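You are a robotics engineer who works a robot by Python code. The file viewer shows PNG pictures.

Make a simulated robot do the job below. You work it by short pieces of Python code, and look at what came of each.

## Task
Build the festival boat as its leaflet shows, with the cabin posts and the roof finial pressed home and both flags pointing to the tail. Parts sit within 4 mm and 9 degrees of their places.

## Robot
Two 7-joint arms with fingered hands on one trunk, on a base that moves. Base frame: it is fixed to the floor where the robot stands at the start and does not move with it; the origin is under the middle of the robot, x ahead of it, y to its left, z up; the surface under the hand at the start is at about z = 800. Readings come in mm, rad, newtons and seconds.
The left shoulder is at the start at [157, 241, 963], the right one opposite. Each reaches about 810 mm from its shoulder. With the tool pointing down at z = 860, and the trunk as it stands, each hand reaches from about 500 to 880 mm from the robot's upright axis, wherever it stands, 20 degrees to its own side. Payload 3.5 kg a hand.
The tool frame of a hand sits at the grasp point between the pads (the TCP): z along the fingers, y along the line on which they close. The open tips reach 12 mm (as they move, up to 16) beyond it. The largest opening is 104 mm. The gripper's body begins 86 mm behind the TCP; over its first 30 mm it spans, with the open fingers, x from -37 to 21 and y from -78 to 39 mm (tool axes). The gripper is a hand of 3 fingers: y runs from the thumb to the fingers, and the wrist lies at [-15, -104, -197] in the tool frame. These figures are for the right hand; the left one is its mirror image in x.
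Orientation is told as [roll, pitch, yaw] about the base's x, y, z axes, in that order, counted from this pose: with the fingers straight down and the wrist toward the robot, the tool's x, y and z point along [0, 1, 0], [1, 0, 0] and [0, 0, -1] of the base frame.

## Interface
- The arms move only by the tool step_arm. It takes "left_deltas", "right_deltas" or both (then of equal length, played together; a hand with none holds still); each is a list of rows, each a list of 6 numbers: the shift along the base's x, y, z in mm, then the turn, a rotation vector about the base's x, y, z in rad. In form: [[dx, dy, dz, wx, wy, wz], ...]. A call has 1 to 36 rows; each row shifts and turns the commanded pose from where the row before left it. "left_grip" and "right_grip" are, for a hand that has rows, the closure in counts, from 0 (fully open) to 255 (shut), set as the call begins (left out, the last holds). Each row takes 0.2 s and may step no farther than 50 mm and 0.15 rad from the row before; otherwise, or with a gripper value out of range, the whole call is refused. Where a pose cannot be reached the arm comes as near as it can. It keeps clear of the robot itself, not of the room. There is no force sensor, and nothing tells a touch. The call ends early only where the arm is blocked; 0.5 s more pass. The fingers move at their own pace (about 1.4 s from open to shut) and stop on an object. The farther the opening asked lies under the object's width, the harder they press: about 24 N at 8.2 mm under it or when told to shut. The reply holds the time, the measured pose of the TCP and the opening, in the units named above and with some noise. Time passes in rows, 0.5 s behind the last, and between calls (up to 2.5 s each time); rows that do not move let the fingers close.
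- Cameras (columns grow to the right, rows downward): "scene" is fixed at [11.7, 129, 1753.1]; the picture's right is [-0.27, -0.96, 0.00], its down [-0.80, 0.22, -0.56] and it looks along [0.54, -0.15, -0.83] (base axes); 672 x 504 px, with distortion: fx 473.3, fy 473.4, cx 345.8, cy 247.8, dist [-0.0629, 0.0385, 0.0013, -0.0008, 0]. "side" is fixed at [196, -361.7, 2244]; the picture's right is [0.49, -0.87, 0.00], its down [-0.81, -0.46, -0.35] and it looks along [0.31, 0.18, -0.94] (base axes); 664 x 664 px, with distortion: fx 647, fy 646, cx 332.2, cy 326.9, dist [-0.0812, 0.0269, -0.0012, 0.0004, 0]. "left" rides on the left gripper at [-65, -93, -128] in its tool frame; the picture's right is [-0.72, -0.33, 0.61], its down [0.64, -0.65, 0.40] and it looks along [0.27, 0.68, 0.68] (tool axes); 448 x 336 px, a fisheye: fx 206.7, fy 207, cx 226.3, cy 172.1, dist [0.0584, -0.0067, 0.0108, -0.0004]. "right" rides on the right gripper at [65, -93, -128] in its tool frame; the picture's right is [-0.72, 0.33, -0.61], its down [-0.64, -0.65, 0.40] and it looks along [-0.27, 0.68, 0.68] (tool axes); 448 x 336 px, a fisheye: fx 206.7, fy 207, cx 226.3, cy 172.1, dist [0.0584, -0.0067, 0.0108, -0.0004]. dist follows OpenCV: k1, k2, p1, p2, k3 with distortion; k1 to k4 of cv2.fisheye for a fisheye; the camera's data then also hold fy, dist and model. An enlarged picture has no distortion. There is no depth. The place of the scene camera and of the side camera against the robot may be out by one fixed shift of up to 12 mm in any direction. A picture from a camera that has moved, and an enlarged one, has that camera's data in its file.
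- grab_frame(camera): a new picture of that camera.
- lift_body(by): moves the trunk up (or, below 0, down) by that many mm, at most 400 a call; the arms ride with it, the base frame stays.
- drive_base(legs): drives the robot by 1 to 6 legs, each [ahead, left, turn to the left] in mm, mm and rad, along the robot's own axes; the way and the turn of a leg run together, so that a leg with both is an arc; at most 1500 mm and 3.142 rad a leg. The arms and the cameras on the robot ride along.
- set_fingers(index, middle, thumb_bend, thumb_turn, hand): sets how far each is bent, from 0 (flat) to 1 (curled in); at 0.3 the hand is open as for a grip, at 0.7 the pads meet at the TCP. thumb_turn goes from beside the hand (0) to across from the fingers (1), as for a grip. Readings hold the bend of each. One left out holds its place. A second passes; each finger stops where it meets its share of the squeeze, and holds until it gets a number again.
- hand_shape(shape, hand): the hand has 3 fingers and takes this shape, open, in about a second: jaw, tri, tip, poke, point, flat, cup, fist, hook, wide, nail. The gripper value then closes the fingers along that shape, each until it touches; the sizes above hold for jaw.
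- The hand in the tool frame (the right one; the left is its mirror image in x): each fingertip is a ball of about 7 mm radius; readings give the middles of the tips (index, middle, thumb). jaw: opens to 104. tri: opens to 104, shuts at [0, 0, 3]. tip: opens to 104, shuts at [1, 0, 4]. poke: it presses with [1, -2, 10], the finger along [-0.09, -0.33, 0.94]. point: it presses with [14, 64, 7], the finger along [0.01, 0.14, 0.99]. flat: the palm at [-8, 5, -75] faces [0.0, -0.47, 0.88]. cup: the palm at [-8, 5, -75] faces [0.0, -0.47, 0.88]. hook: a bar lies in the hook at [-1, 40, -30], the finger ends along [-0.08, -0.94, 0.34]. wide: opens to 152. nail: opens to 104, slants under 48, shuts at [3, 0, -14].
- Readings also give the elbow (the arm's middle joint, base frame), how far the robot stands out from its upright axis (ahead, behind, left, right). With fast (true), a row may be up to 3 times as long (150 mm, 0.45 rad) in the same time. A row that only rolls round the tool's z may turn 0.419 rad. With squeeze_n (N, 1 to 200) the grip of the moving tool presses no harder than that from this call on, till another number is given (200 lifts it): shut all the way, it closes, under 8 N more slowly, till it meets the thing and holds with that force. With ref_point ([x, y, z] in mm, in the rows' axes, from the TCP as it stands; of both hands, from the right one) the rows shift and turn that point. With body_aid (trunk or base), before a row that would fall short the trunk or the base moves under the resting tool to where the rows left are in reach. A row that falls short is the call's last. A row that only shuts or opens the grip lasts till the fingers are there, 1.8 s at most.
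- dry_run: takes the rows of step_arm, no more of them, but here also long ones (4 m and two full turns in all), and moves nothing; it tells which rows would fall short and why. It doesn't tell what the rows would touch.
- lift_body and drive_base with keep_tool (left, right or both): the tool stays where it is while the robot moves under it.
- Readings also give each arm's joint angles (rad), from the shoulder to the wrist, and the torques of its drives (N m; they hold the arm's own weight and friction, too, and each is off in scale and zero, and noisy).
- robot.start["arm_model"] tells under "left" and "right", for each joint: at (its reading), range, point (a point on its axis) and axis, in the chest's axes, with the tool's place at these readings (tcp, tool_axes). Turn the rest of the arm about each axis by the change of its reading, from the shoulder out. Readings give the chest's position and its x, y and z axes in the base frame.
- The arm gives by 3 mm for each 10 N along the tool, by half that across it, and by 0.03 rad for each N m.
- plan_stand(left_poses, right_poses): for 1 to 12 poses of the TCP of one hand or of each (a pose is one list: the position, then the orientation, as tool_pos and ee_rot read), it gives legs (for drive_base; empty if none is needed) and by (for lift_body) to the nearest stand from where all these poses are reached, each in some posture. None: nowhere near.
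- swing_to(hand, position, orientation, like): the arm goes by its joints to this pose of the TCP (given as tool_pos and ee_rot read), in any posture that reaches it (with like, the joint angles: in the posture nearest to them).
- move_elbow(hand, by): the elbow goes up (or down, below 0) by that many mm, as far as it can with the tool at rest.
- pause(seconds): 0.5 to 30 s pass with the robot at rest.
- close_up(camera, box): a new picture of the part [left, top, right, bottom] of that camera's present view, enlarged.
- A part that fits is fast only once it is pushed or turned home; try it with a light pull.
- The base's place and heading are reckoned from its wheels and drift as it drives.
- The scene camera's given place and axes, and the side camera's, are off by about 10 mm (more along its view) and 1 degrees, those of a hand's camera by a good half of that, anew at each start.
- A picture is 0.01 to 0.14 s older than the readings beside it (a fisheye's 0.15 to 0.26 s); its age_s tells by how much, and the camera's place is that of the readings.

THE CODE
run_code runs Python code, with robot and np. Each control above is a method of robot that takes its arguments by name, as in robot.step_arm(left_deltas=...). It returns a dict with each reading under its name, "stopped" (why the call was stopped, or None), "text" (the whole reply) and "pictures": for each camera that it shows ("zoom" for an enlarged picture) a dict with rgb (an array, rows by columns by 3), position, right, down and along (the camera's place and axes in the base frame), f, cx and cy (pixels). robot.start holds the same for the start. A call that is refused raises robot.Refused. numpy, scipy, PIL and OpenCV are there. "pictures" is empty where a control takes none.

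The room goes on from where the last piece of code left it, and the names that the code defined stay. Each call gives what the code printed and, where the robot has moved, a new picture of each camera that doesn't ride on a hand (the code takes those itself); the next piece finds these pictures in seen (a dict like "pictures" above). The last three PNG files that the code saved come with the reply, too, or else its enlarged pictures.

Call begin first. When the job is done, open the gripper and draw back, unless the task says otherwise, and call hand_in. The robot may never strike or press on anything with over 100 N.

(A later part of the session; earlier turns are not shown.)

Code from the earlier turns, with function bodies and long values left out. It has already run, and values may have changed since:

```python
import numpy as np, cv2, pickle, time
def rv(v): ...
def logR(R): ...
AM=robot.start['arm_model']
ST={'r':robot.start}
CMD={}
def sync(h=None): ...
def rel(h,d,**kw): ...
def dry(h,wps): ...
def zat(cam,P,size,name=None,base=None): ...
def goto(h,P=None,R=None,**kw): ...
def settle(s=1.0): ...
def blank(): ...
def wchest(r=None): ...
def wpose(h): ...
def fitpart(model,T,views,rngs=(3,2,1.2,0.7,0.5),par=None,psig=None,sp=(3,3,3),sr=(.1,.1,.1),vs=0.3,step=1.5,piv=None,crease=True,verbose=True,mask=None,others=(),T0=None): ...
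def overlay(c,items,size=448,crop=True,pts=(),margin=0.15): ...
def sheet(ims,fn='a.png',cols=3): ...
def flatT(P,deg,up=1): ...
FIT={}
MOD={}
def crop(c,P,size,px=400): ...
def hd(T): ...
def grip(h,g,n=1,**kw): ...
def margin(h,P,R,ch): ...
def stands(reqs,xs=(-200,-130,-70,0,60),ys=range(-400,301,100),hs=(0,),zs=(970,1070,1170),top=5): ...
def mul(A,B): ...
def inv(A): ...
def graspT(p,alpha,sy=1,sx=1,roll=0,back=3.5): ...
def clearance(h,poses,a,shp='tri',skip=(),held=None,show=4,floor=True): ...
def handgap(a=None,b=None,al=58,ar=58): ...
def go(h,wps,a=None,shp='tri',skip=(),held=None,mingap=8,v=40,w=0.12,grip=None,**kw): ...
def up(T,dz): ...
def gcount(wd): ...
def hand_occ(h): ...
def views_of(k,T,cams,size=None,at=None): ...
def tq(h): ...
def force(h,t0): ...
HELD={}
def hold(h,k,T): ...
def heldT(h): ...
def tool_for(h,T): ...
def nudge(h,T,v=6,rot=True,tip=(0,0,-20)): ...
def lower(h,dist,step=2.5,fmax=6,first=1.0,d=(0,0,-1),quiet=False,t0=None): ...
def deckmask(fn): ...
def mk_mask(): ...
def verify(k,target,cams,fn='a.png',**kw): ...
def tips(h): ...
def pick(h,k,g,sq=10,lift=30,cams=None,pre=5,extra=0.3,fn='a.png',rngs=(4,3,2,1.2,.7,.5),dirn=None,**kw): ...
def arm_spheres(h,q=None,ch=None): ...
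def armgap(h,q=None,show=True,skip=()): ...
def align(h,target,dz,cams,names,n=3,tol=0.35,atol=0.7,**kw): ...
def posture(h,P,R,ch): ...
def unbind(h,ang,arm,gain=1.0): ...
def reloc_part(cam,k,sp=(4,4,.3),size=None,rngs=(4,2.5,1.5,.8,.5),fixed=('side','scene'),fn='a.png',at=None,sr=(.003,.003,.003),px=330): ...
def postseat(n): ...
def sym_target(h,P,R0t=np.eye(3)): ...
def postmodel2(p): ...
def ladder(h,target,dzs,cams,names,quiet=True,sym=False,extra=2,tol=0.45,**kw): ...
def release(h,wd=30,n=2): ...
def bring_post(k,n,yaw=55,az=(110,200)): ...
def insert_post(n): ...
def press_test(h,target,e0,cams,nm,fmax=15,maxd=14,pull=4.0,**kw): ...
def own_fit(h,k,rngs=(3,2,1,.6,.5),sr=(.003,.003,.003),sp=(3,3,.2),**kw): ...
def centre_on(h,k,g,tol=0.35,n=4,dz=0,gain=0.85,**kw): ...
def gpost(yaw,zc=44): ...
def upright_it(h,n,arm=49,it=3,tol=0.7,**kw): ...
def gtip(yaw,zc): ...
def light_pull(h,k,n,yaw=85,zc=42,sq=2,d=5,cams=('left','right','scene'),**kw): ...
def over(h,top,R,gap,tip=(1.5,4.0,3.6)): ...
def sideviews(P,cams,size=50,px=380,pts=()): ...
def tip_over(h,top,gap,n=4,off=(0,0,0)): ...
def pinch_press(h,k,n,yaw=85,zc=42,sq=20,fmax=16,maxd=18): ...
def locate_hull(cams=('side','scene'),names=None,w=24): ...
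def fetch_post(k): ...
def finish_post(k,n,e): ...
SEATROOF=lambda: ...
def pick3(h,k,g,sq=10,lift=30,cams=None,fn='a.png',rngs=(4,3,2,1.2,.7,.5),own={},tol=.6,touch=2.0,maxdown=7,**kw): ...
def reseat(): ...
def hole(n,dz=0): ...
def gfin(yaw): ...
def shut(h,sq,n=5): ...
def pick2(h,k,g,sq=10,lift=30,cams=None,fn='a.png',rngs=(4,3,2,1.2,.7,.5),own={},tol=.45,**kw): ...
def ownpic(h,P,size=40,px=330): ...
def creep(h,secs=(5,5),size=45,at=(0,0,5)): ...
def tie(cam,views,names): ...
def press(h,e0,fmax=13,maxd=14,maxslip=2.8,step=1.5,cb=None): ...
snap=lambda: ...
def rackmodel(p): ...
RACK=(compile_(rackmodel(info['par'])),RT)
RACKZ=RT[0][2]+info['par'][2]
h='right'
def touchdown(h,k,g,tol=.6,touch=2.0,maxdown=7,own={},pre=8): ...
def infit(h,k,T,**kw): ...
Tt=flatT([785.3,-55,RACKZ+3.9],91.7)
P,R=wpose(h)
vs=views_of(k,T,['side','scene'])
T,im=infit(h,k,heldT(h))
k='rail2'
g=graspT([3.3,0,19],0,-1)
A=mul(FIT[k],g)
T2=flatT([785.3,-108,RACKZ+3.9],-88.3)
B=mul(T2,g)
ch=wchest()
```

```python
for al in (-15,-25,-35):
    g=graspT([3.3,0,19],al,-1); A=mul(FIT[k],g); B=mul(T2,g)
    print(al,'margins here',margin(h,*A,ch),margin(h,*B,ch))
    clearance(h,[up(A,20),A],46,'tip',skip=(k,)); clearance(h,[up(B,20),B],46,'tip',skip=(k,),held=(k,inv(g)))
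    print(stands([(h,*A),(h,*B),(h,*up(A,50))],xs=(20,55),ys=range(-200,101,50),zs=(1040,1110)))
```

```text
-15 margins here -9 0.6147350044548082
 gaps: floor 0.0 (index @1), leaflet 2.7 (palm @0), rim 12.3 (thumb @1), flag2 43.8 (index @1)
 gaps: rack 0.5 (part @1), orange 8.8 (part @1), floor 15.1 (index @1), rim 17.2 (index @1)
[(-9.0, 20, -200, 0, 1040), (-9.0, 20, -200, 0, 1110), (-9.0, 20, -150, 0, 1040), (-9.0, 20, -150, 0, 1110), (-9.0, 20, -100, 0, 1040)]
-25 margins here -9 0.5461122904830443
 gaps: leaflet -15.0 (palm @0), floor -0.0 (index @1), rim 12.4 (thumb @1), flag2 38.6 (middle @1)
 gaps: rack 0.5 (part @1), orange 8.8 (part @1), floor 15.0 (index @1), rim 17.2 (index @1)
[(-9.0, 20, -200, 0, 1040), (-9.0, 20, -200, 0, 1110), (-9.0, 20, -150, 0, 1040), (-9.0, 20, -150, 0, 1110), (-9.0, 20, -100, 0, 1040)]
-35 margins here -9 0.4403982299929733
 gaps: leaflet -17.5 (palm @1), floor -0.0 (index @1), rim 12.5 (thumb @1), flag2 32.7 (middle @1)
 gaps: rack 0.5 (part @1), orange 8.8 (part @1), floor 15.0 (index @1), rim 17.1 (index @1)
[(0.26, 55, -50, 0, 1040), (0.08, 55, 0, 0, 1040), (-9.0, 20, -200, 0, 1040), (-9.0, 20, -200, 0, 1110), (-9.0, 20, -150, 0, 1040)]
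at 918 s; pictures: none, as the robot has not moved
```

```python
T2=flatT([785.3,-122,RACKZ+3.9],91.7)
for hh in ('right','left'):
  for al in (-10,-20,-30,-40):
    g=graspT([3.3,0,19],al,1); A=mul(FIT[k],g); B=mul(T2,g)
    print(hh,al,'margins here',margin(hh,*A,ch),margin(hh,*B,ch))
    clearance(hh,[up(A,20),A],46,'tip',skip=(k,)); clearance(hh,[up(B,20),B],46,'tip',skip=(k,),held=(k,inv(g)))
    print(stands([(hh,*A),(hh,*B),(hh,*up(A,50))],xs=(20,55),ys=range(-350,151,50),zs=(1040,1110),top=4))
```

```text
right -10 margins here -9 0.660257387732727
 gaps: floor 0.3 (index @1), wall 6.4 (cam @0), rim 12.3 (index @1), flag2 31.6 (middle @1)
 gaps: rack 0.5 (part @1), orange 7.0 (thumb @1), floor 15.3 (index @1), rim 18.3 (index @1)
[(-9.0, 20, -350, 0, 1040), (-9.0, 20, -350, 0, 1110), (-9.0, 20, -300, 0, 1040), (-9.0, 20, -300, 0, 1110)]
right -20 margins here -9 0.6411892318361124
 gaps: floor 0.4 (thumb @1), rim 12.3 (index @1), flag2 25.4 (middle @1), wall 30.2 (cam @0)
 gaps: rack 0.5 (part @1), orange 7.0 (thumb @1), floor 15.4 (index @1), rim 18.4 (index @1)
[(0.3, 55, 0, 0, 1040), (0.3, 55, 50, 0, 1040), (0.23, 55, 100, 0, 1040), (0.22, 55, -50, 0, 1040)]
right -30 margins here 0.09304895622865061 0.5927355212684638
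 gaps: floor 0.4 (thumb @1), rim 12.2 (index @1), flag2 19.1 (middle @1), pink2 47.4 (thumb @1)
 gaps: rack 0.5 (part @1), orange 7.0 (thumb @1), floor 15.4 (thumb @1), rim 18.4 (index @1)
[(0.62, 55, 50, 0, 1040), (0.59, 55, 100, 0, 1040), (0.58, 55, 0, 0, 1040), (0.56, 55, -50, 0, 1040)]
right -40 margins here 0.43852123182550085 0.5113884927600548
 gaps: floor 0.3 (thumb @1), rim 12.2 (index @1), flag2 12.8 (middle @1), pink2 45.5 (thumb @1)
 gaps: rack 0.5 (part @1), orange 6.9 (thumb @1), floor 15.3 (thumb @1), rim 18.2 (index @1)
[(0.61, 55, 150, 0, 1040), (0.56, 55, 0, 0, 1040), (0.55, 55, -100, 0, 1040), (0.55, 55, -50, 0, 1040)]
left -10 margins here -9 -9
 gaps: floor 0.1 (index @1), rim 12.8 (thumb @1), wall 37.0 (palm @1), flag2 44.2 (thumb @1)
 gaps: rack 0.5 (part @1), orange 7.0 (thumb @1), floor 15.1 (index @1), rim 18.2 (index @1)
[(-9.0, 20, -350, 0, 1040), (-9.0, 20, -350, 0, 1110), (-9.0, 20, -300, 0, 1040), (-9.0, 20, -300, 0, 1110)]
left -20 margins here -9 -9
 gaps: floor 0.1 (index @1), rim 12.9 (thumb @1), flag2 41.7 (thumb @1), pink2 49.1 (thumb @1)
 gaps: rack 0.5 (part @1), orange 7.0 (thumb @1), floor 15.0 (index @1), rim 18.2 (index @1)
[(-9.0, 20, -350, 0, 1040), (-9.0, 20, -350, 0, 1110), (-9.0, 20, -300, 0, 1040), (-9.0, 20, -300, 0, 1110)]
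left -30 margins here -9 -9
 gaps: floor 0.0 (index @1), rim 13.0 (thumb @1), flag2 36.2 (middle @1), pink2 47.4 (thumb @1)
 gaps: rack 0.5 (part @1), orange 7.0 (thumb @1), floor 15.0 (index @1), rim 18.0 (index @1)
[(0.22, 55, -350, 0, 1040), (-9.0, 20, -350, 0, 1040), (-9.0, 20, -350, 0, 1110), (-9.0, 20, -300, 0, 1040)]
left -40 margins here -9 -9
 gaps: floor 0.0 (index @1), rim 12.9 (index @1), flag2 30.2 (middle @1), y2 36.2 (cam @1)
 gaps: rack 0.5 (part @1), orange 6.9 (thumb @1), floor 15.0 (index @1), rim 17.8 (index @1)
[(0.57, 55, -350, 0, 1040), (0.45, 55, -300, 0, 1040), (0.23, 55, -250, 0, 1040), (0.08, 20, -350, 0, 1040)]
at 918 s; pictures: none, as the robot has not moved
```

```python
g=graspT([3.0,0,19],-37,1); A=mul(FIT[k],g); B=mul(T2,g)
for T_ in (up(A,70),A,B):
    q,m,e=posture(h,*T_,ch); print(q,m,e,end=' '); armgap(h,q)
print(dry(h,[up(B,60),up(A,70),A]))
print(handgap(wpose('left'),A))
```

```text
[ 1.26  0.21 -0.31  0.87 -0.34 -1.35  1.87] 0.6075632114675371 [ 424.05 -233.48  977.11]  arm right swan 48, hull 97, floor 117
[ 1.21  0.18 -0.32  0.72 -0.39 -1.19  1.99] 0.5819446461601125 [ 418.1  -225.62  962.43]  arm right swan 33, hull 80, rim 100
[ 1.24  0.41 -0.72  0.89  1.27 -0.89  0.28] 0.8105327887379334 [ 407.98 -283.01  973.17]  arm right swan 82, mastS 112, rim 113
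every row is in reach
right fingertips at the last pose, as now bent (base frame): [[912.0, -20.0, 812.0], [857.0, 11.0, 847.0], [875.0, 65.0, 813.0]]
(np.float64(426.9), 'index', 'palm')
at 918 s; pictures: scene, side
```

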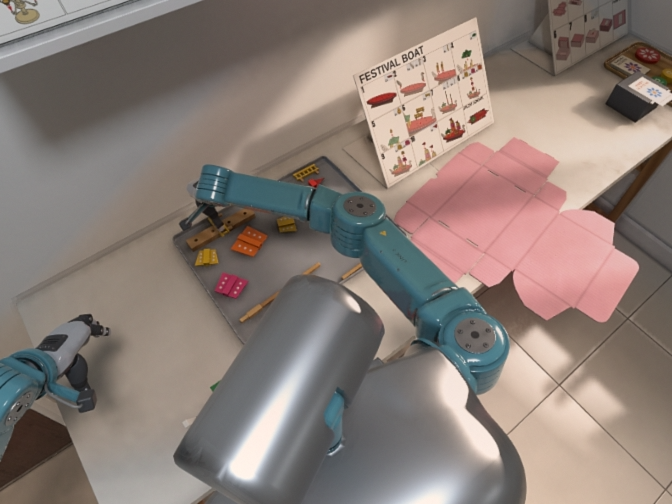

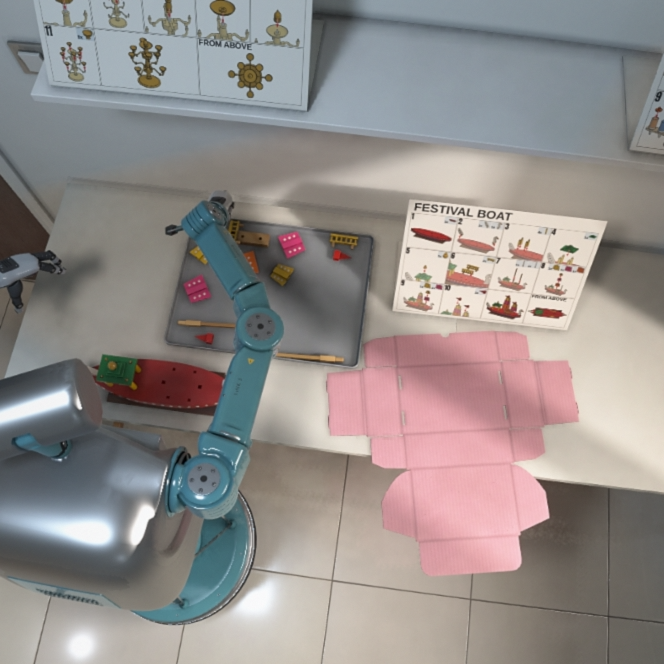

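```python
go(h,[up(B,70)],shp='tip',mingap=8); armgap(h)
M=(0.5*(B[0]+A[0])+[0,0,70], rv(0.5*logR(A[1]@B[1].T))@B[1])
go(h,[M],shp='tip',mingap=8); armgap(h)
go(h,[up(A,45)],shp='tip',mingap=8); settle(.8); armgap(h)
reloc_part(h,k)
```

```text
gaps: rail1 34.8 (thumb @0), wall 46.8 (index @0), rack 49.2 (thumb @0)
 arm right swan 127, floor 164, mastS 166
 gaps: wall 44.7 (index @5), pink2 63.5 (thumb @7), rack 68.1 (thumb @5)
 arm right swan 148, floor 155, mastS 161
 gaps: rail2 38.7 (thumb @7), rim 40.8 (index @7), floor 45.0 (thumb @7)
 arm right swan 100, y2 145, mastS 150
 fixed cams: rail2 [ 0.12 -0.28  0.  ] ['40/54', '0/186']
 own cam: drift [-0.76  0.57 -0.  ] 122/246
at 924 s; pictures: scene, side, a.png
```

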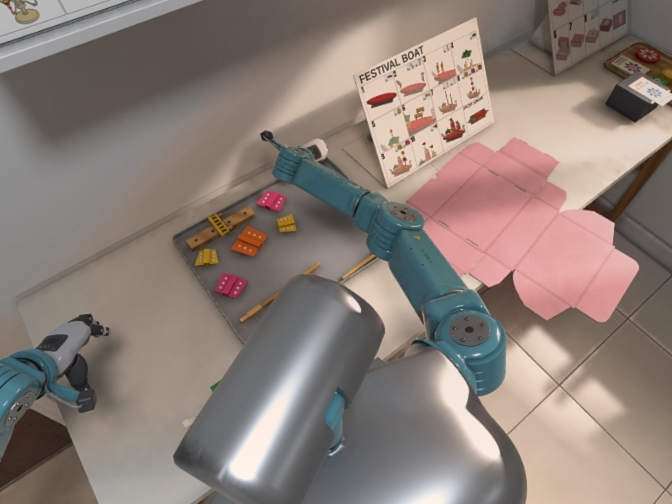

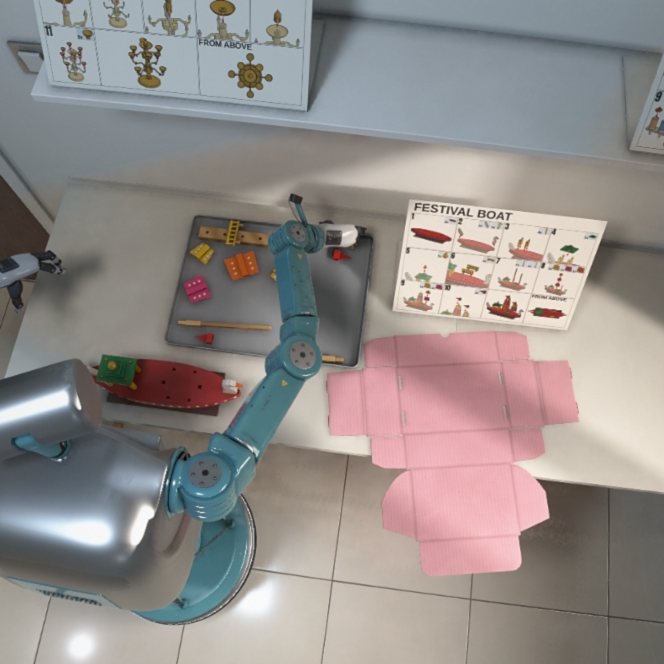

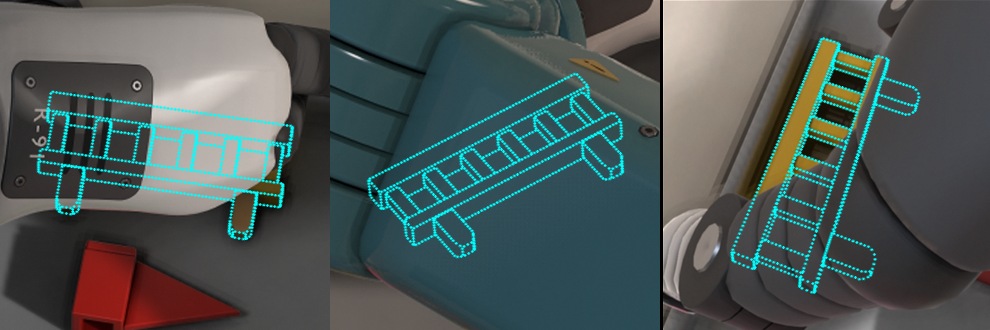

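```python
print(ST['r']['right_fingertips'])
T0=touchdown(h,k,g); armgap(h)
print(mul(inv(T0),(tips(h)[0],np.eye(3)))[0],mul(inv(T0),(tips(h)[2],np.eye(3)))[0])
z=zat(h,FIT[k][0]+FIT[k][1]@[0,0,5],110); sheet([overlay(z,[(MOD[k],T0)],500,pts=tips(h)),crop(z,FIT[k][0]+FIT[k][1]@[0,0,5],90,500)],cols=2)
```

```text
[[-0.1, 47.2, 3.5], [-9.4, -4.5, -47.5], [0.0, -48.6, 2.2]]
  centre [ 0.15  0.78 -4.12] tool axes [-2.37 -0.75  3.38]
  centre [-0.01 -0.65 -0.68] tool axes [-0.42  0.65  0.53]
  centre [-0.16  0.93 -0.86] tool axes [-0.64 -0.93  0.6 ]
  centre [ 0.92  0.35 -1.4 ] tool axes [-0.11 -0.33  1.67]
 touch ['-0.9', '-0.0', '-0.6', '-0.3', '1.1', '0.9', '2.3'] off [-1.42  0.9   1.04] tips z [ 9.14 46.96  9.44] F [ 0.54 -0.96  2.34]
 arm right swan 83, y2 104, floor 118
[ 4.71 42.68 18.62] [  5.12 -43.82  18.37]
at 934 s; pictures: scene, side, a.png
```

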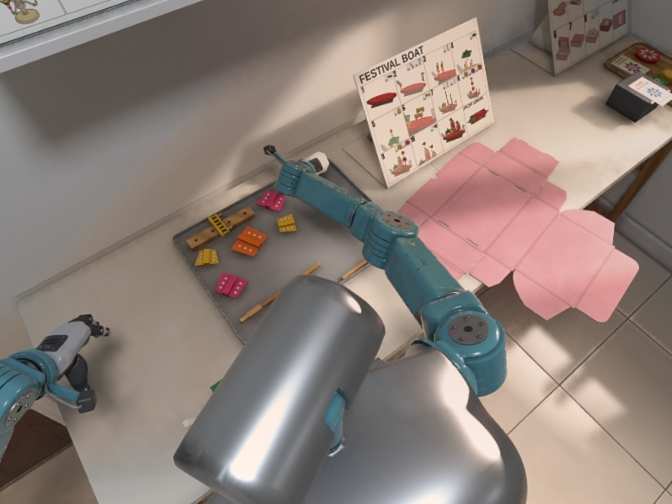

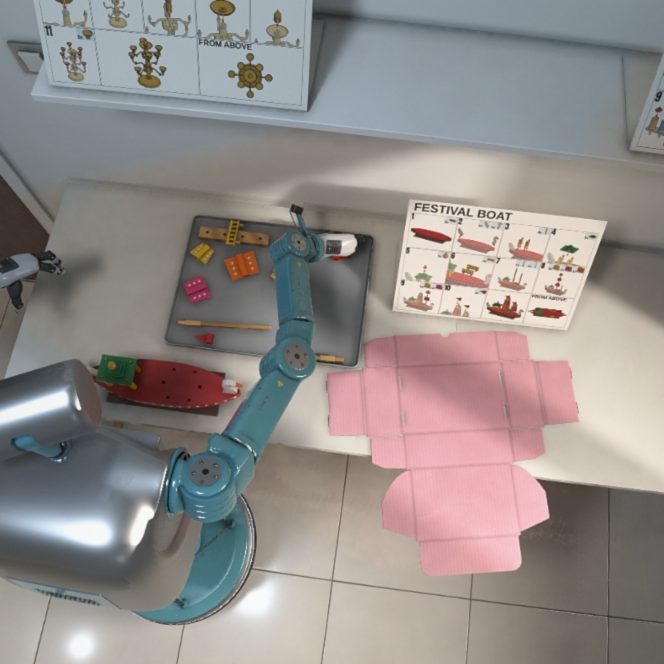

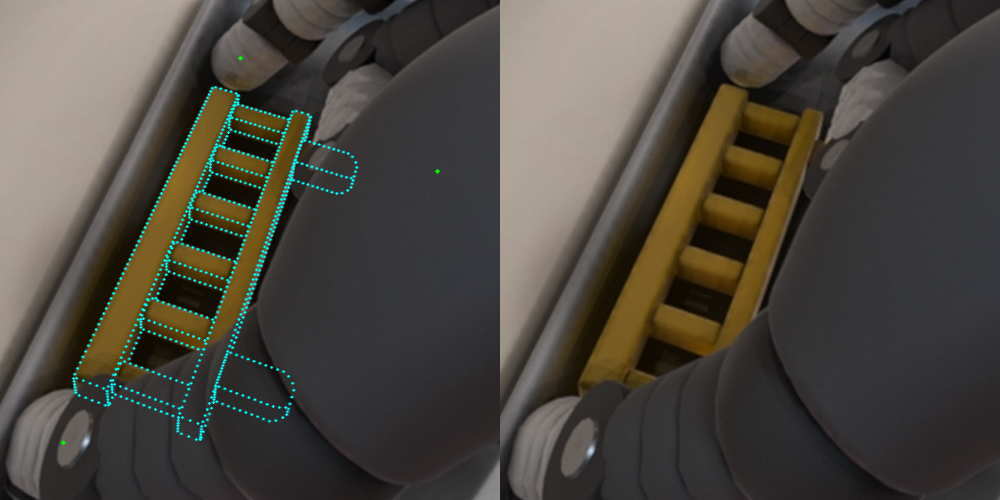

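```python
print(ST['r']['right_fingertips'],force(h,ST['t0']))
rel(h,[0,0,-.6]); settle(.5); print(ST['r']['right_fingertips'],force(h,ST['t0']),tips(h)[:,2]-804.4)
r=shut(h,4); print(r['right_fingertips'],r['right_gripper_width'],force(h,ST['t0']))
T1=own_fit(h,k); g2=mul(inv(T1),wpose(h)); print('moved',T1[0]-T0[0]); ims=[]
rel(h,[0,0,7],v=3); settle(.5); print(ST['r']['right_fingertips'])
T=mul(wpose(h),inv(g2))
for i in range(2):
    T,im=infit(h,k,T); ims.append(im); settle(2.5)
T,im=infit(h,k,T); ims.append(im)
sheet(ims)
```

```text
[[1.4, 43.6, 3.4], [-9.0, -3.4, -51.7], [1.1, -42.9, 3.3]] [ 0.54 -0.96  2.34]
[[0.0, 43.5, 5.3], [-8.8, -3.9, -49.1], [0.8, -44.2, 3.3]] [ 1.29 -0.2   3.24] [ 6.66 44.69  8.89]
[[1.1, 39.5, 4.2], [-8.2, -2.5, -54.6], [0.9, -40.0, 2.4]] 66.5 [-0.08  0.58  3.47]
moved [-0.04  1.6   0.05]
[[0.1, 36.1, 4.0], [-8.2, -2.5, -54.6], [1.1, -33.9, 2.5]]
 P [ 812.07 -317.23  810.39] x [-0.04 -0.03  1.  ] tips in part [ 7.18 36.8  17.92] [  7.43 -33.19  19.88] 136/276 56.5
 P [ 812.23 -315.02  809.16] x [-0.05  0.09  0.99] tips in part [ 3.23 38.82 18.82] [ 11.93 -30.66  19.22] 151/270 55.8
 P [ 812.14 -314.91  809.  ] x [-0.05  0.1   0.99] tips in part [ 3.13 38.92 18.82] [ 12.33 -30.5   19.32] 158/269 55.8
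at 944 s; pictures: scene, side, a.png
```

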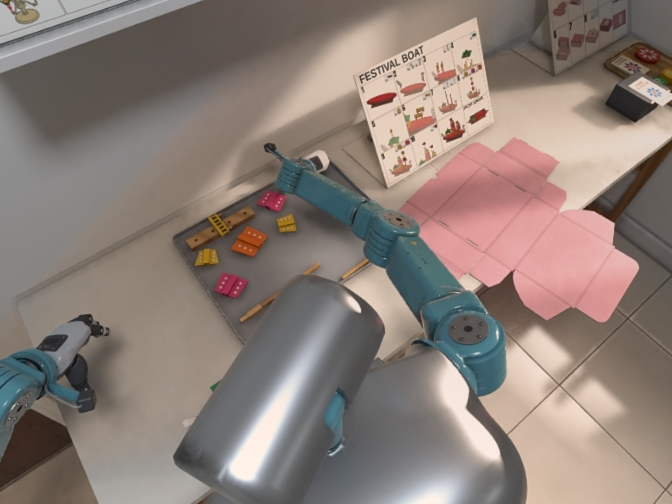

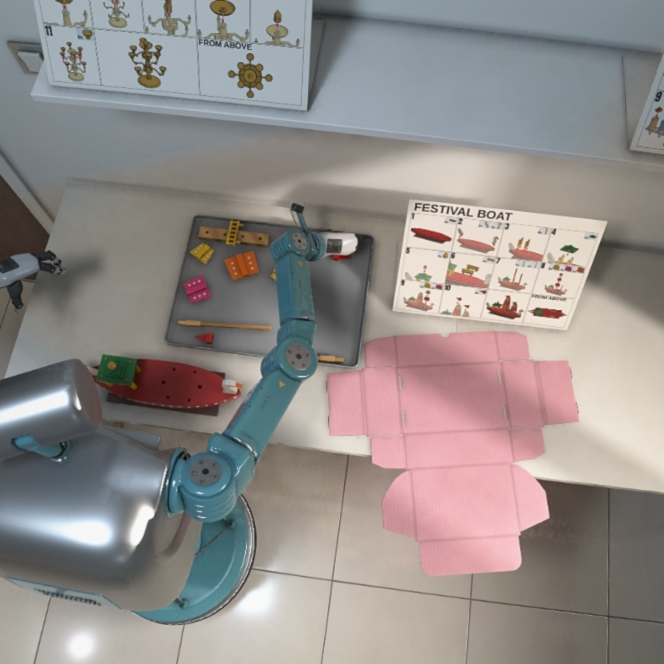

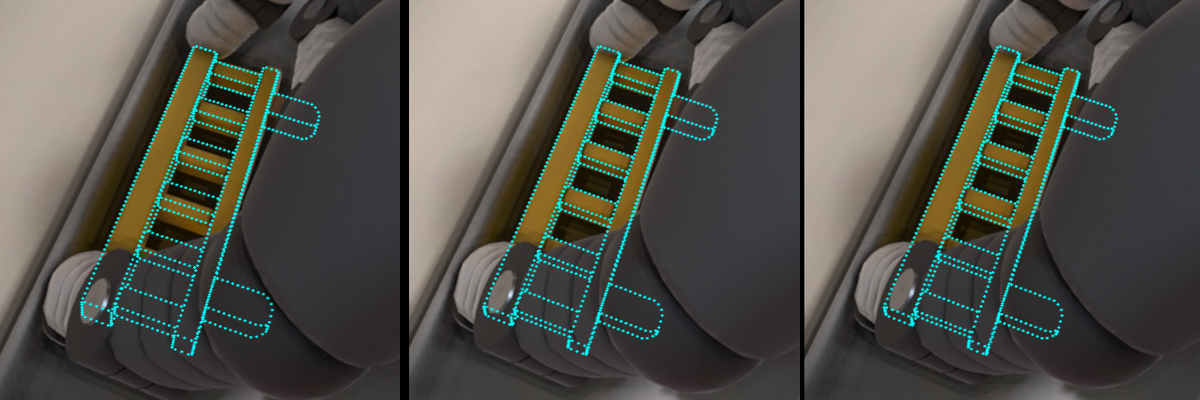

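```python
grip(h,gcount(78),n=6); settle(.8); rel(h,[0,0,22],v=8); settle(.7); print(ST['r']['right_fingertips'])
T=own_fit(h,k,sr=(.003,.003,.05),rngs=(4,3,2,1,.6,.5)); print(T[0]-FIT[k][0],hd(T)); FIT[k]=T
z=zat(h,FIT[k][0]+FIT[k][1]@[0,0,5],110); sheet([overlay(z,[(MOD[k],T)],500,pts=tips(h)),crop(z,FIT[k][0]+FIT[k][1]@[0,0,5],90,500)],cols=2)
```

```text
[[0.8, 45.6, 3.3], [-9.8, -5.0, -46.5], [0.7, -47.6, 3.2]]
[ 1.79  3.09 -0.05] 5.168071458966092
at 949 s; pictures: scene, side, a.png
```

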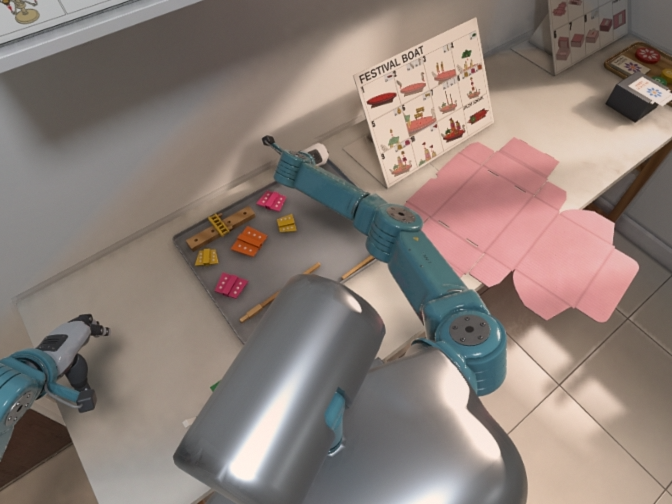

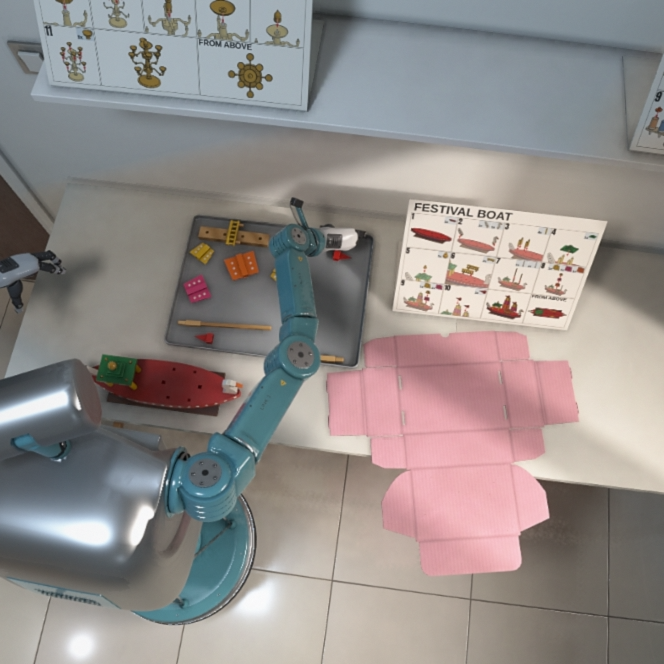

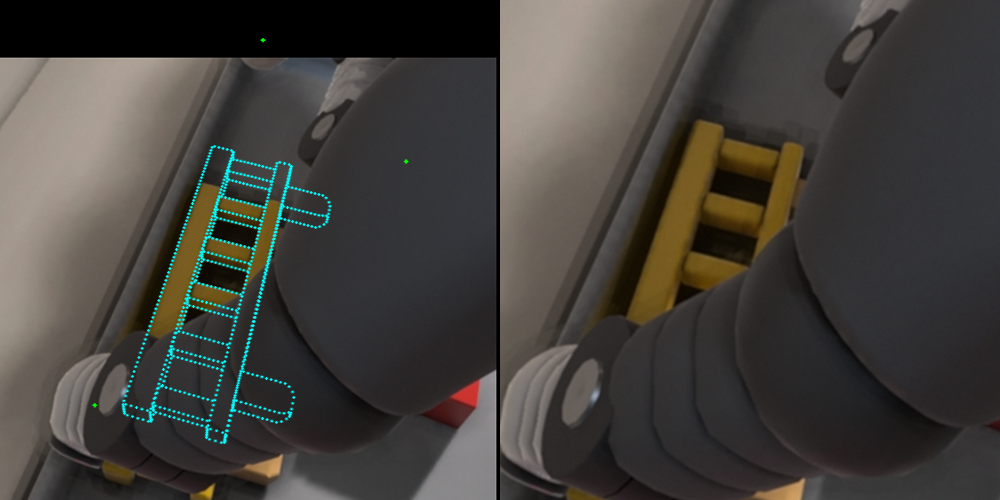

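```python
rel(h,[-10,0,25],v=12); settle(.7)
def refit(k,cams,cands,**kw):
    vs=views_of(k,FIT[k],cams,kw.pop('size',130)); mk=mk_mask(); res=[]
    for T in cands:
        try: T2,info=fitpart(MOD[k],T,vs,rngs=(4,2.5,1.5,.8,.5),sp=(4,4,.2),sr=(.003,.003,.08),mask=mk,verbose=False,vs=.1,**kw); res.append((sum(info['inl'])/sum(info['nvis']),T2,info))
        except Exception as e: pass
    res.sort(key=lambda t:-t[0])
    for s,T,info in res[:3]: print(' %.2f'%s,T[0],'%.1f'%hd(T),info['inl'],info['nvis'])
    sheet([overlay(v,[(MOD[k],res[0][1])],450) for v in vs]); return res[0][1]
T=refit(k,[h,'side'],[flatT(FIT[k][0]+[0,dy,0],hd(FIT[k])) for dy in (0,6,12,18)])
```

```text
0.64 [ 813.7  -303.46  808.66] 5.2 [155, 0] [241, 0]
 0.37 [ 814.8  -315.43  808.64] 5.1 [105, 0] [285, 0]
 0.34 [ 813.91 -305.4   808.64] 5.1 [83, 0] [242, 0]
at 951 s; pictures: scene, side, a.png
```

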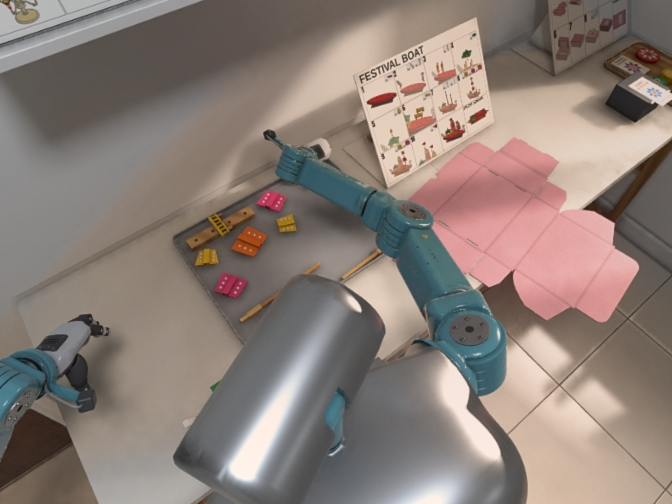

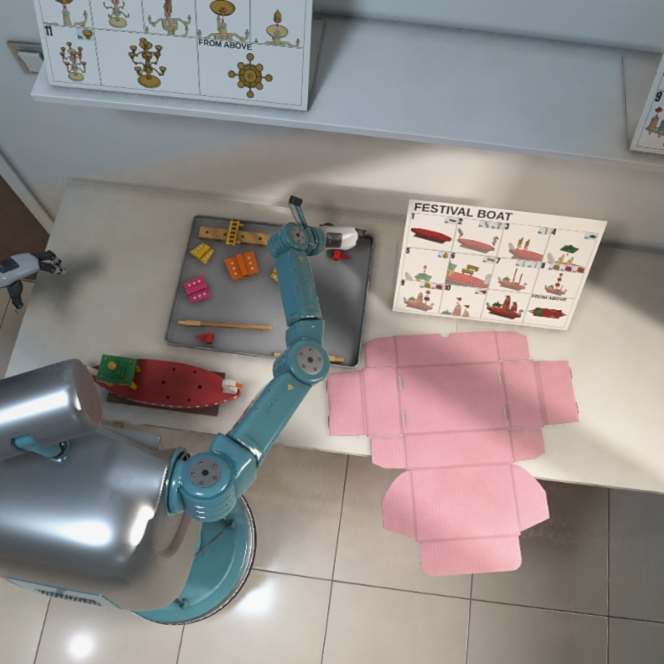

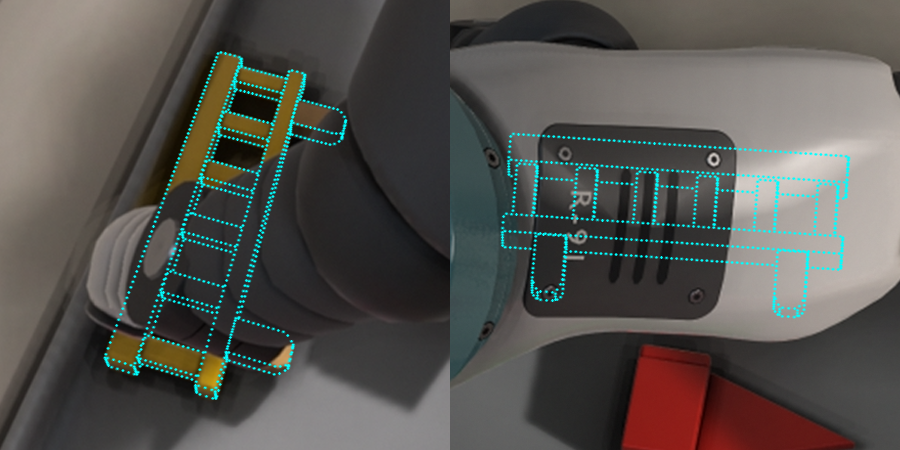

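```python
FIT[k]=T
def rolled(g,p,deg):
    "turn the grasp about the part's z through p so that the thumb goes toward -x (down when the part lies flat)"
    best=None
    for s in (1,-1):
        D=rv([0,0,s*np.radians(abs(deg))]); g2=(np.array(p)+D@(g[0]-np.array(p)),D@g[1]); th=(g2[0]+g2[1]@[0,-40,3])[0]*np.sign(deg)
        if best is None or th<best[0]: best=(th,g2)
    return best[1]
ch=wchest()
for al in (-28,-30,-32,-34):
    g=rolled(graspT([3.0,0,19],al,1),[3,0,19],1.7); A=mul(FIT[k],g); print(al,margin(h,*A,ch),margin(h,*up(A,35),ch))
g=rolled(graspT([3.0,0,19],-32,1),[3,0,19],1.7); A=mul(FIT[k],g)
go(h,[up(A,25)],shp='tip',mingap=3,v=15); settle(.6); clearance(h,[A],47,'tip',skip=(k,))
T0=touchdown(h,k,g,touch=3,maxdown=8); armgap(h); print(ST['r']['right_fingertips'])
print(mul(inv(T0),(tips(h)[0],np.eye(3)))[0],mul(inv(T0),(tips(h)[2],np.eye(3)))[0])
z=zat(h,FIT[k][0]+FIT[k][1]@[0,0,5],110); sheet([overlay(z,[(MOD[k],T0)],500,pts=tips(h)),crop(z,FIT[k][0]+FIT[k][1]@[0,0,5],90,500)],cols=2)
```

```text
-28 0.12243535543239059 0.2566610429224402
-30 0.2244159192067131 0.33557538468016335
-32 0.3008724529529011 0.40090470565055514
-34 0.3631178364626929 0.4568825036266536
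 gaps: rail2 19.4 (thumb @2), rim 21.8 (index @2), floor 23.6 (thumb @2)
 gaps: floor -1.4 (thumb @0), rim 7.4 (index @0), flag2 17.6 (middle @0), pink2 31.1 (thumb @0)
  centre [-0.49 -0.45 -4.07] tool axes [-2.62  0.26  3.17]
  centre [-0.24 -0.29 -3.75] tool axes [-2.23  0.11  3.03]
  centre [ 0.31 -0.64 -3.62] tool axes [-1.75  0.49  3.21]
  centre [ 0.4  -0.29 -2.81] tool axes [-1.22  0.18  2.58]
!! off:  [0.6  1.79 8.64] 0.027
time_s: 958.0
left_tool_pos: [355.8, 446.3, 1020.6]
left_ee_rot: [0.005, -0.005, -0.122]
left_gripper_width: 103.6
left_shape: jaw
left_bend: [0.3, 0.3, 0.3, 0.97]
left_fingertips: [[-6.6, 58.2, 3.9], [11.7, 58.9, 3.2], [0.0, -59.1, 2.8]]
left_joint angles: [1.267, 0.927, -0.469, 2.304, 1.358, -1.751, 0.569]
left_joint torques: [11.68, 2.74, 5.14, 0.85, -0.3, 0.48, 0.0]
left_elbow: [103.5, 618.5, 1030.6]
right_tool_pos: [887.6, 37.3, 820.6]
right_ee_rot: [0.572, -0.054, -1.095]
right_gripper_width: 78.8
right_shape: tip
right_bend: [0.4, 0.93, 0.4, 0.99]
right_fingertips: [[1.0, 45.8, 4.1], [-
Traceback (most recent call last):
  File "code128", line 14, in <module>
    T0=touchdown(h,k,g,touch=3,maxdown=8); armgap(h); print(ST['r']['right_fingertips'])
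  File "code115", line 3, in touchdown
    rel(h,[0,0,-1]); t0=tq(h); d=1; log=[]
    ~~~^^^^^^^^^^^^
RuntimeError: move fell short
at 958 s; pictures: scene, side, 5278_zoom.png, 5285_zoom.png, 5292_zoom.png
```

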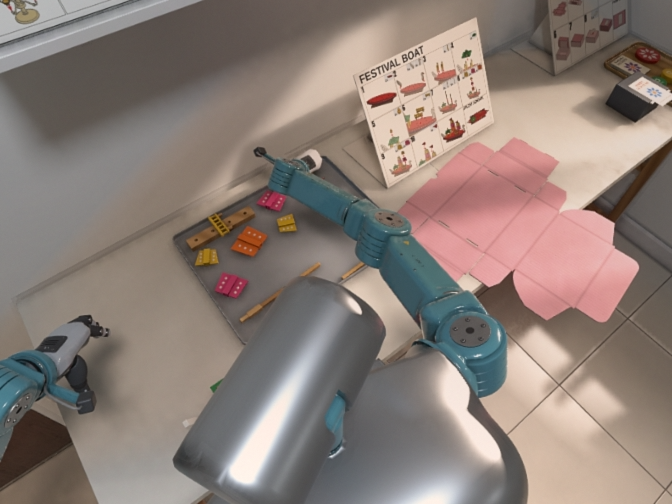

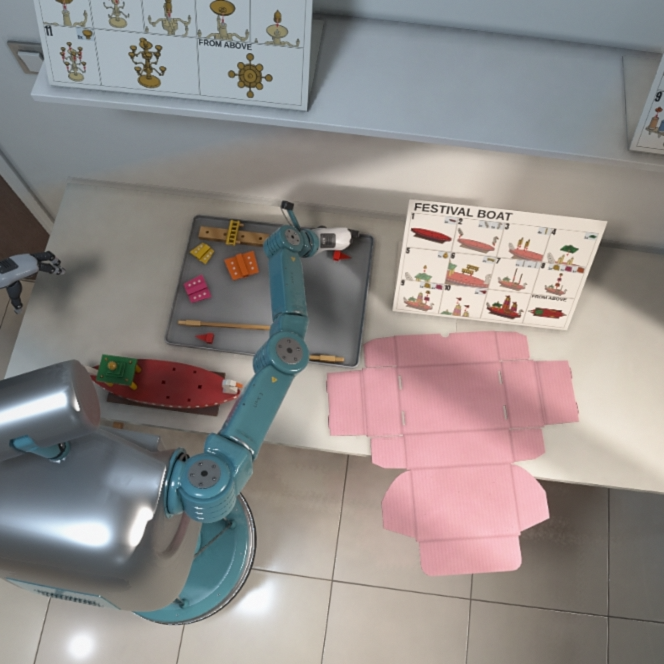

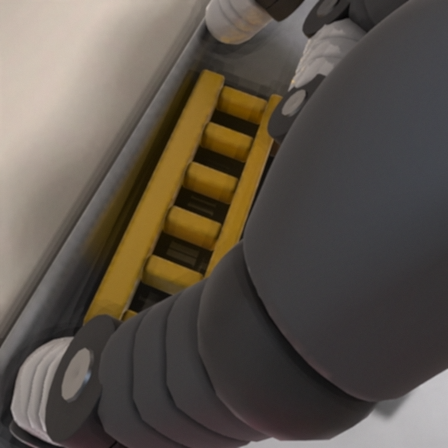

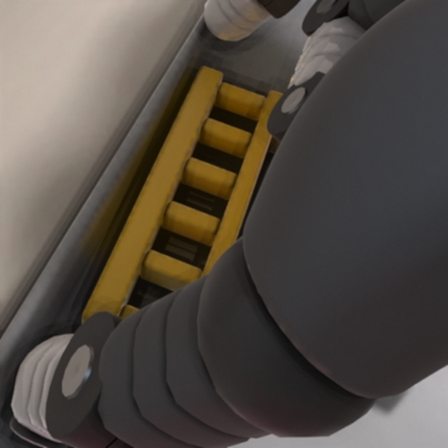

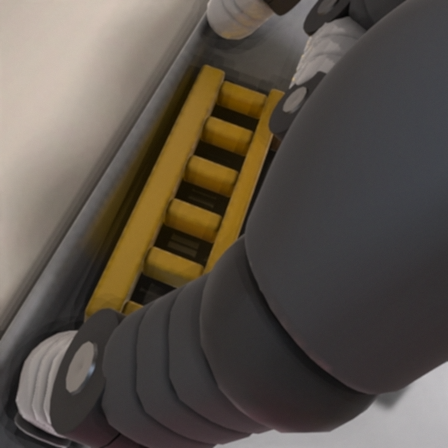

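```python
print(ST['r']['text'][-900:]); print(ST['r']['stopped'])
tA=tq(h); print(wpose(h)[0],CMD[h][0]); sync(h); rel(h,[0,0,14],v=7); settle(.6); print(wpose(h)[0],CMD[h][0]); print('F before rel. to free',-force(h,tA)); print(ST['r']['right_joint angles'],AM[h]['range']); armgap(h)
blank()
```

```text
8]]
left_joint angles: [1.267, 0.927, -0.469, 2.304, 1.358, -1.751, 0.569]
left_joint torques: [11.68, 2.74, 5.14, 0.85, -0.3, 0.48, 0.0]
left_elbow: [103.5, 618.5, 1030.6]
right_tool_pos: [887.6, 37.3, 820.6]
right_ee_rot: [0.572, -0.054, -1.095]
right_gripper_width: 78.8
right_shape: tip
right_bend: [0.4, 0.93, 0.4, 0.99]
right_fingertips: [[1.0, 45.8, 4.1], [-9.8, -5.0, -46.5], [0.7, -47.6, 3.2]]
right_joint angles: [1.414, 0.321, -1.103, 0.646, 0.232, -1.201, 2.147]
right_joint torques: [5.16, 0.83, 2.48, -0.68, 0.77, 0.24, 0.09]
right_elbow: [495.7, -65.7, 1007.6]
right joints allow a turn about the tool's z of: [0.175, -2.094]
trunk travel left (down, up): [-203.0, 551.0]
robot x, y, heading: [28.8, 72.3, 0.398]
stands out: [791.0, 240.0, 551.0, 423.0]
chest position: [100.9, 105.7, 1111.1]
chest axes: [[0.9003, 0.3784, -0.2153], [-0.3877, 0.9218, -0.0011], [0.198, 0.0844, 0.9766]]
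None
[ 831.06 -301.06  821.68] [ 831.06 -301.06  821.68]
[ 831.97 -302.57  827.52] [ 831.06 -301.06  835.68]
F before rel. to free [-4.47  1.81 11.33]
[1.422, 0.337, -1.084, 0.672, 0.255, -1.22, 2.117] [[-1.15192, 2.96706], [-0.40143, 2.56563], [-2.56563, 2.56563], [0.03491, 2.51327], [-2.86234, 2.86234], [-2.00713, 2.00713], [-3.00197, 3.00197]]
 arm right swan 85, y2 122, pink2 134
at 960 s; pictures: scene, side, z.png
```

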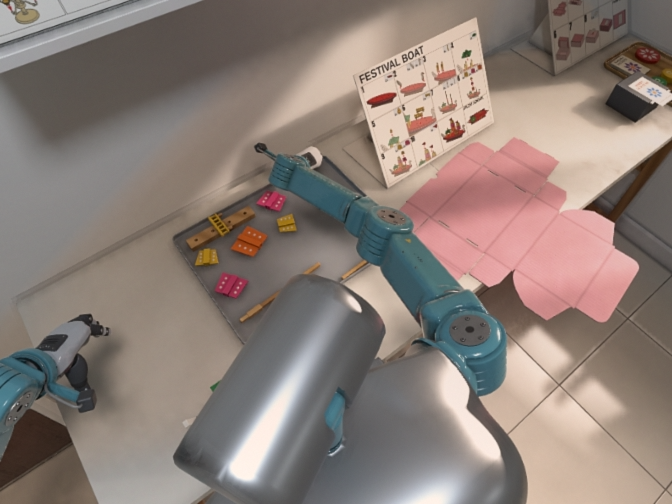

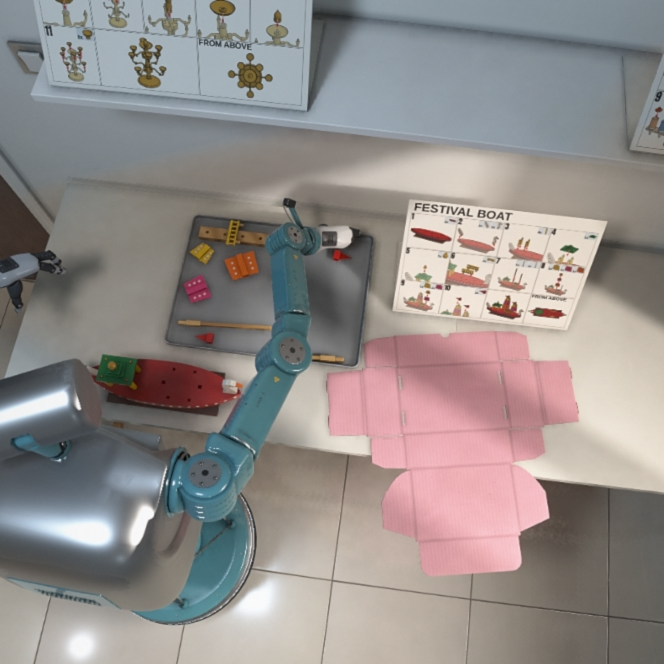

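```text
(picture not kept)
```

```python
sync(h); rel(h,[-8,0,12],v=7); settle(.6)
T=refit(k,[h],[FIT[k]]); FIT[k]=T
g=graspT([4.3,0,10],-32,1); A=mul(FIT[k],g); clearance(h,[A,(A[0]+[-13,0,0],A[1])],47,'tip',skip=(k,))
goto(h,*up(A,12),v=6); settle(.6); t0=tq(h)
goto(h,*up(A,5),v=3); settle(.6); print(force(h,t0))
e=centre_on(h,k,g,tol=.8,n=1,gain=.75,dz=3)
ok,d=lower(h,3,step=.75,fmax=2.5,t0=t0); print(tips(h)[:,2]-804.4)
T0=own_fit(h,k); print(mul(inv(T0),(tips(h)[0],np.eye(3)))[0],mul(inv(T0),(tips(h)[2],np.eye(3)))[0])
z=zat(h,FIT[k][0]+FIT[k][1]@[0,0,5],110); sheet([overlay(z,[(MOD[k],T0)],500,pts=tips(h)),crop(z,FIT[k][0]+FIT[k][1]@[0,0,5],90,500)],cols=2)
```

```text
0.58 [ 813.85 -302.97  808.62] 5.1 [213] [366]
 gaps: floor 1.3 (thumb @0), flag2 11.8 (middle @1), rim 16.3 (index @0), pink2 23.9 (thumb @1)
[-0.04  0.16  0.14]
  centre [-1.74  0.23 -3.35] tool axes [-3.24 -0.41  1.92]
  centre [ 0.76 -0.07 -0.07] tool axes [0.59 0.14 0.46]
 lower 0.8:[0.0, 0.1, 0.1] 1.5:[-0.8, 0.1, 0.8] 2.2:[-0.4, -0.1, 0.5] 3.0:[-0.5, 0.0, 1.2]
 moved [ 0.7   0.12 -3.4 ] cmd 3.0 F [-0.11  0.16  0.8 ]
[ 7.83 45.34  8.8 ]
[ 3.76 45.61  9.82] [  4.64 -47.5    9.64]
at 967 s; pictures: scene, side, a.png
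```

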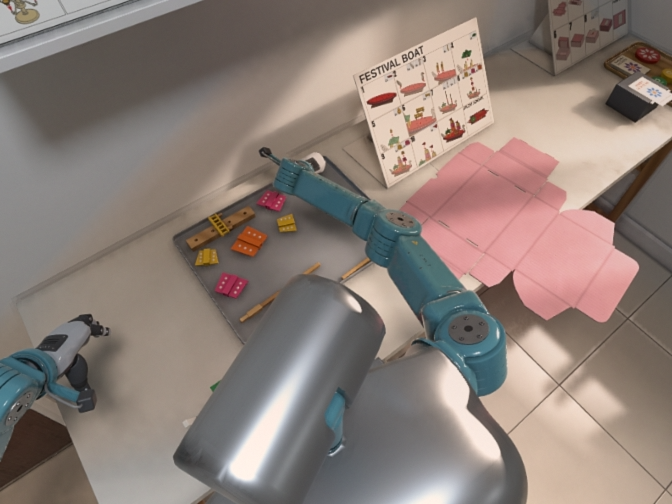

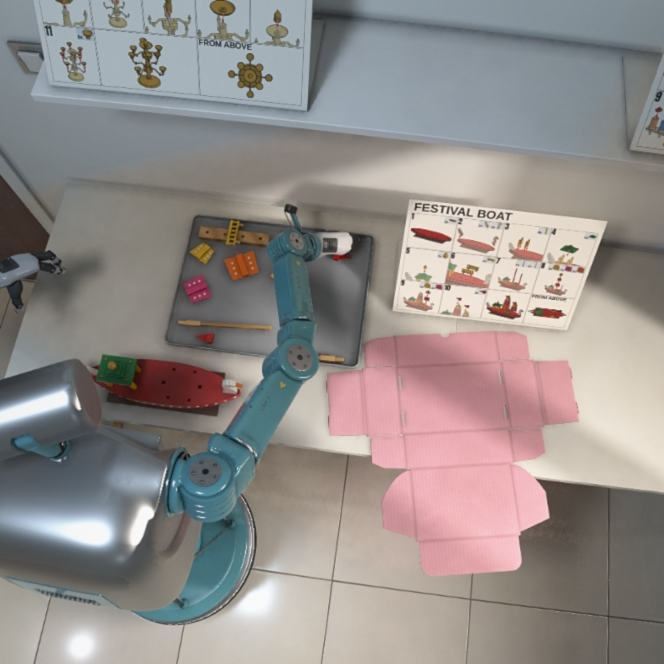

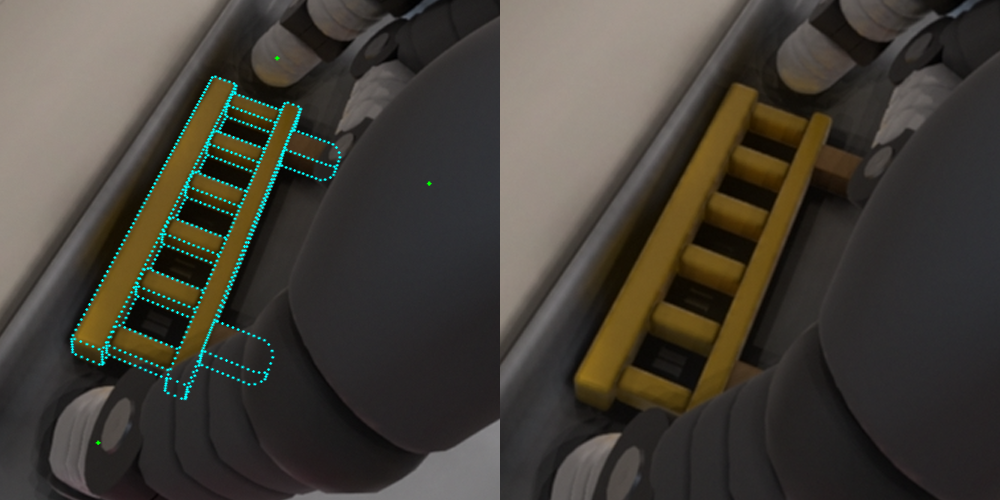

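```python
r=grip(h,gcount(62),n=6,squeeze_n=2); settle(1); print(ST['r']['right_fingertips'],ST['r']['right_gripper_width'],force(h,t0))
ims=[ownpic(h,FIT[k][0]+FIT[k][1]@[0,0,10],100,400)]
rel(h,[-12,0,0],v=1.5); settle(.5); print(ST['r']['right_fingertips'],force(h,t0))
ims.append(ownpic(h,FIT[k][0]+FIT[k][1]@[0,0,-2],100,400))
grip(h,gcount(77),n=6); settle(1); print(ST['r']['right_fingertips'])
FIT[k]=(FIT[k][0]+[-12,0,0],FIT[k][1]); T=refit(k,[h],[FIT[k],(FIT[k][0]+[5,0,0],FIT[k][1])]); FIT[k]=T
z=zat(h,FIT[k][0]+FIT[k][1]@[0,0,5],110); sheet(ims+[overlay(z,[(MOD[k],T)],400,pts=tips(h))])
```

```text
[[-0.5, 38.3, 3.8], [-9.8, -5.0, -46.5], [0.2, -38.8, 2.7]] 63.0 [0.71 0.19 1.06]
[[-0.2, 38.9, 4.0], [-9.8, -5.0, -46.5], [1.7, -39.9, 2.8]] [-0.43  0.31  1.26]
[[0.1, 44.8, 4.0], [-9.8, -5.0, -46.5], [0.4, -47.4, 2.8]]
 0.56 [ 801.25 -303.01  808.63] 5.1 [249] [442]
 0.25 [ 805.13 -302.65  808.65] 5.1 [117] [475]
at 976 s; pictures: scene, side, a.png
```

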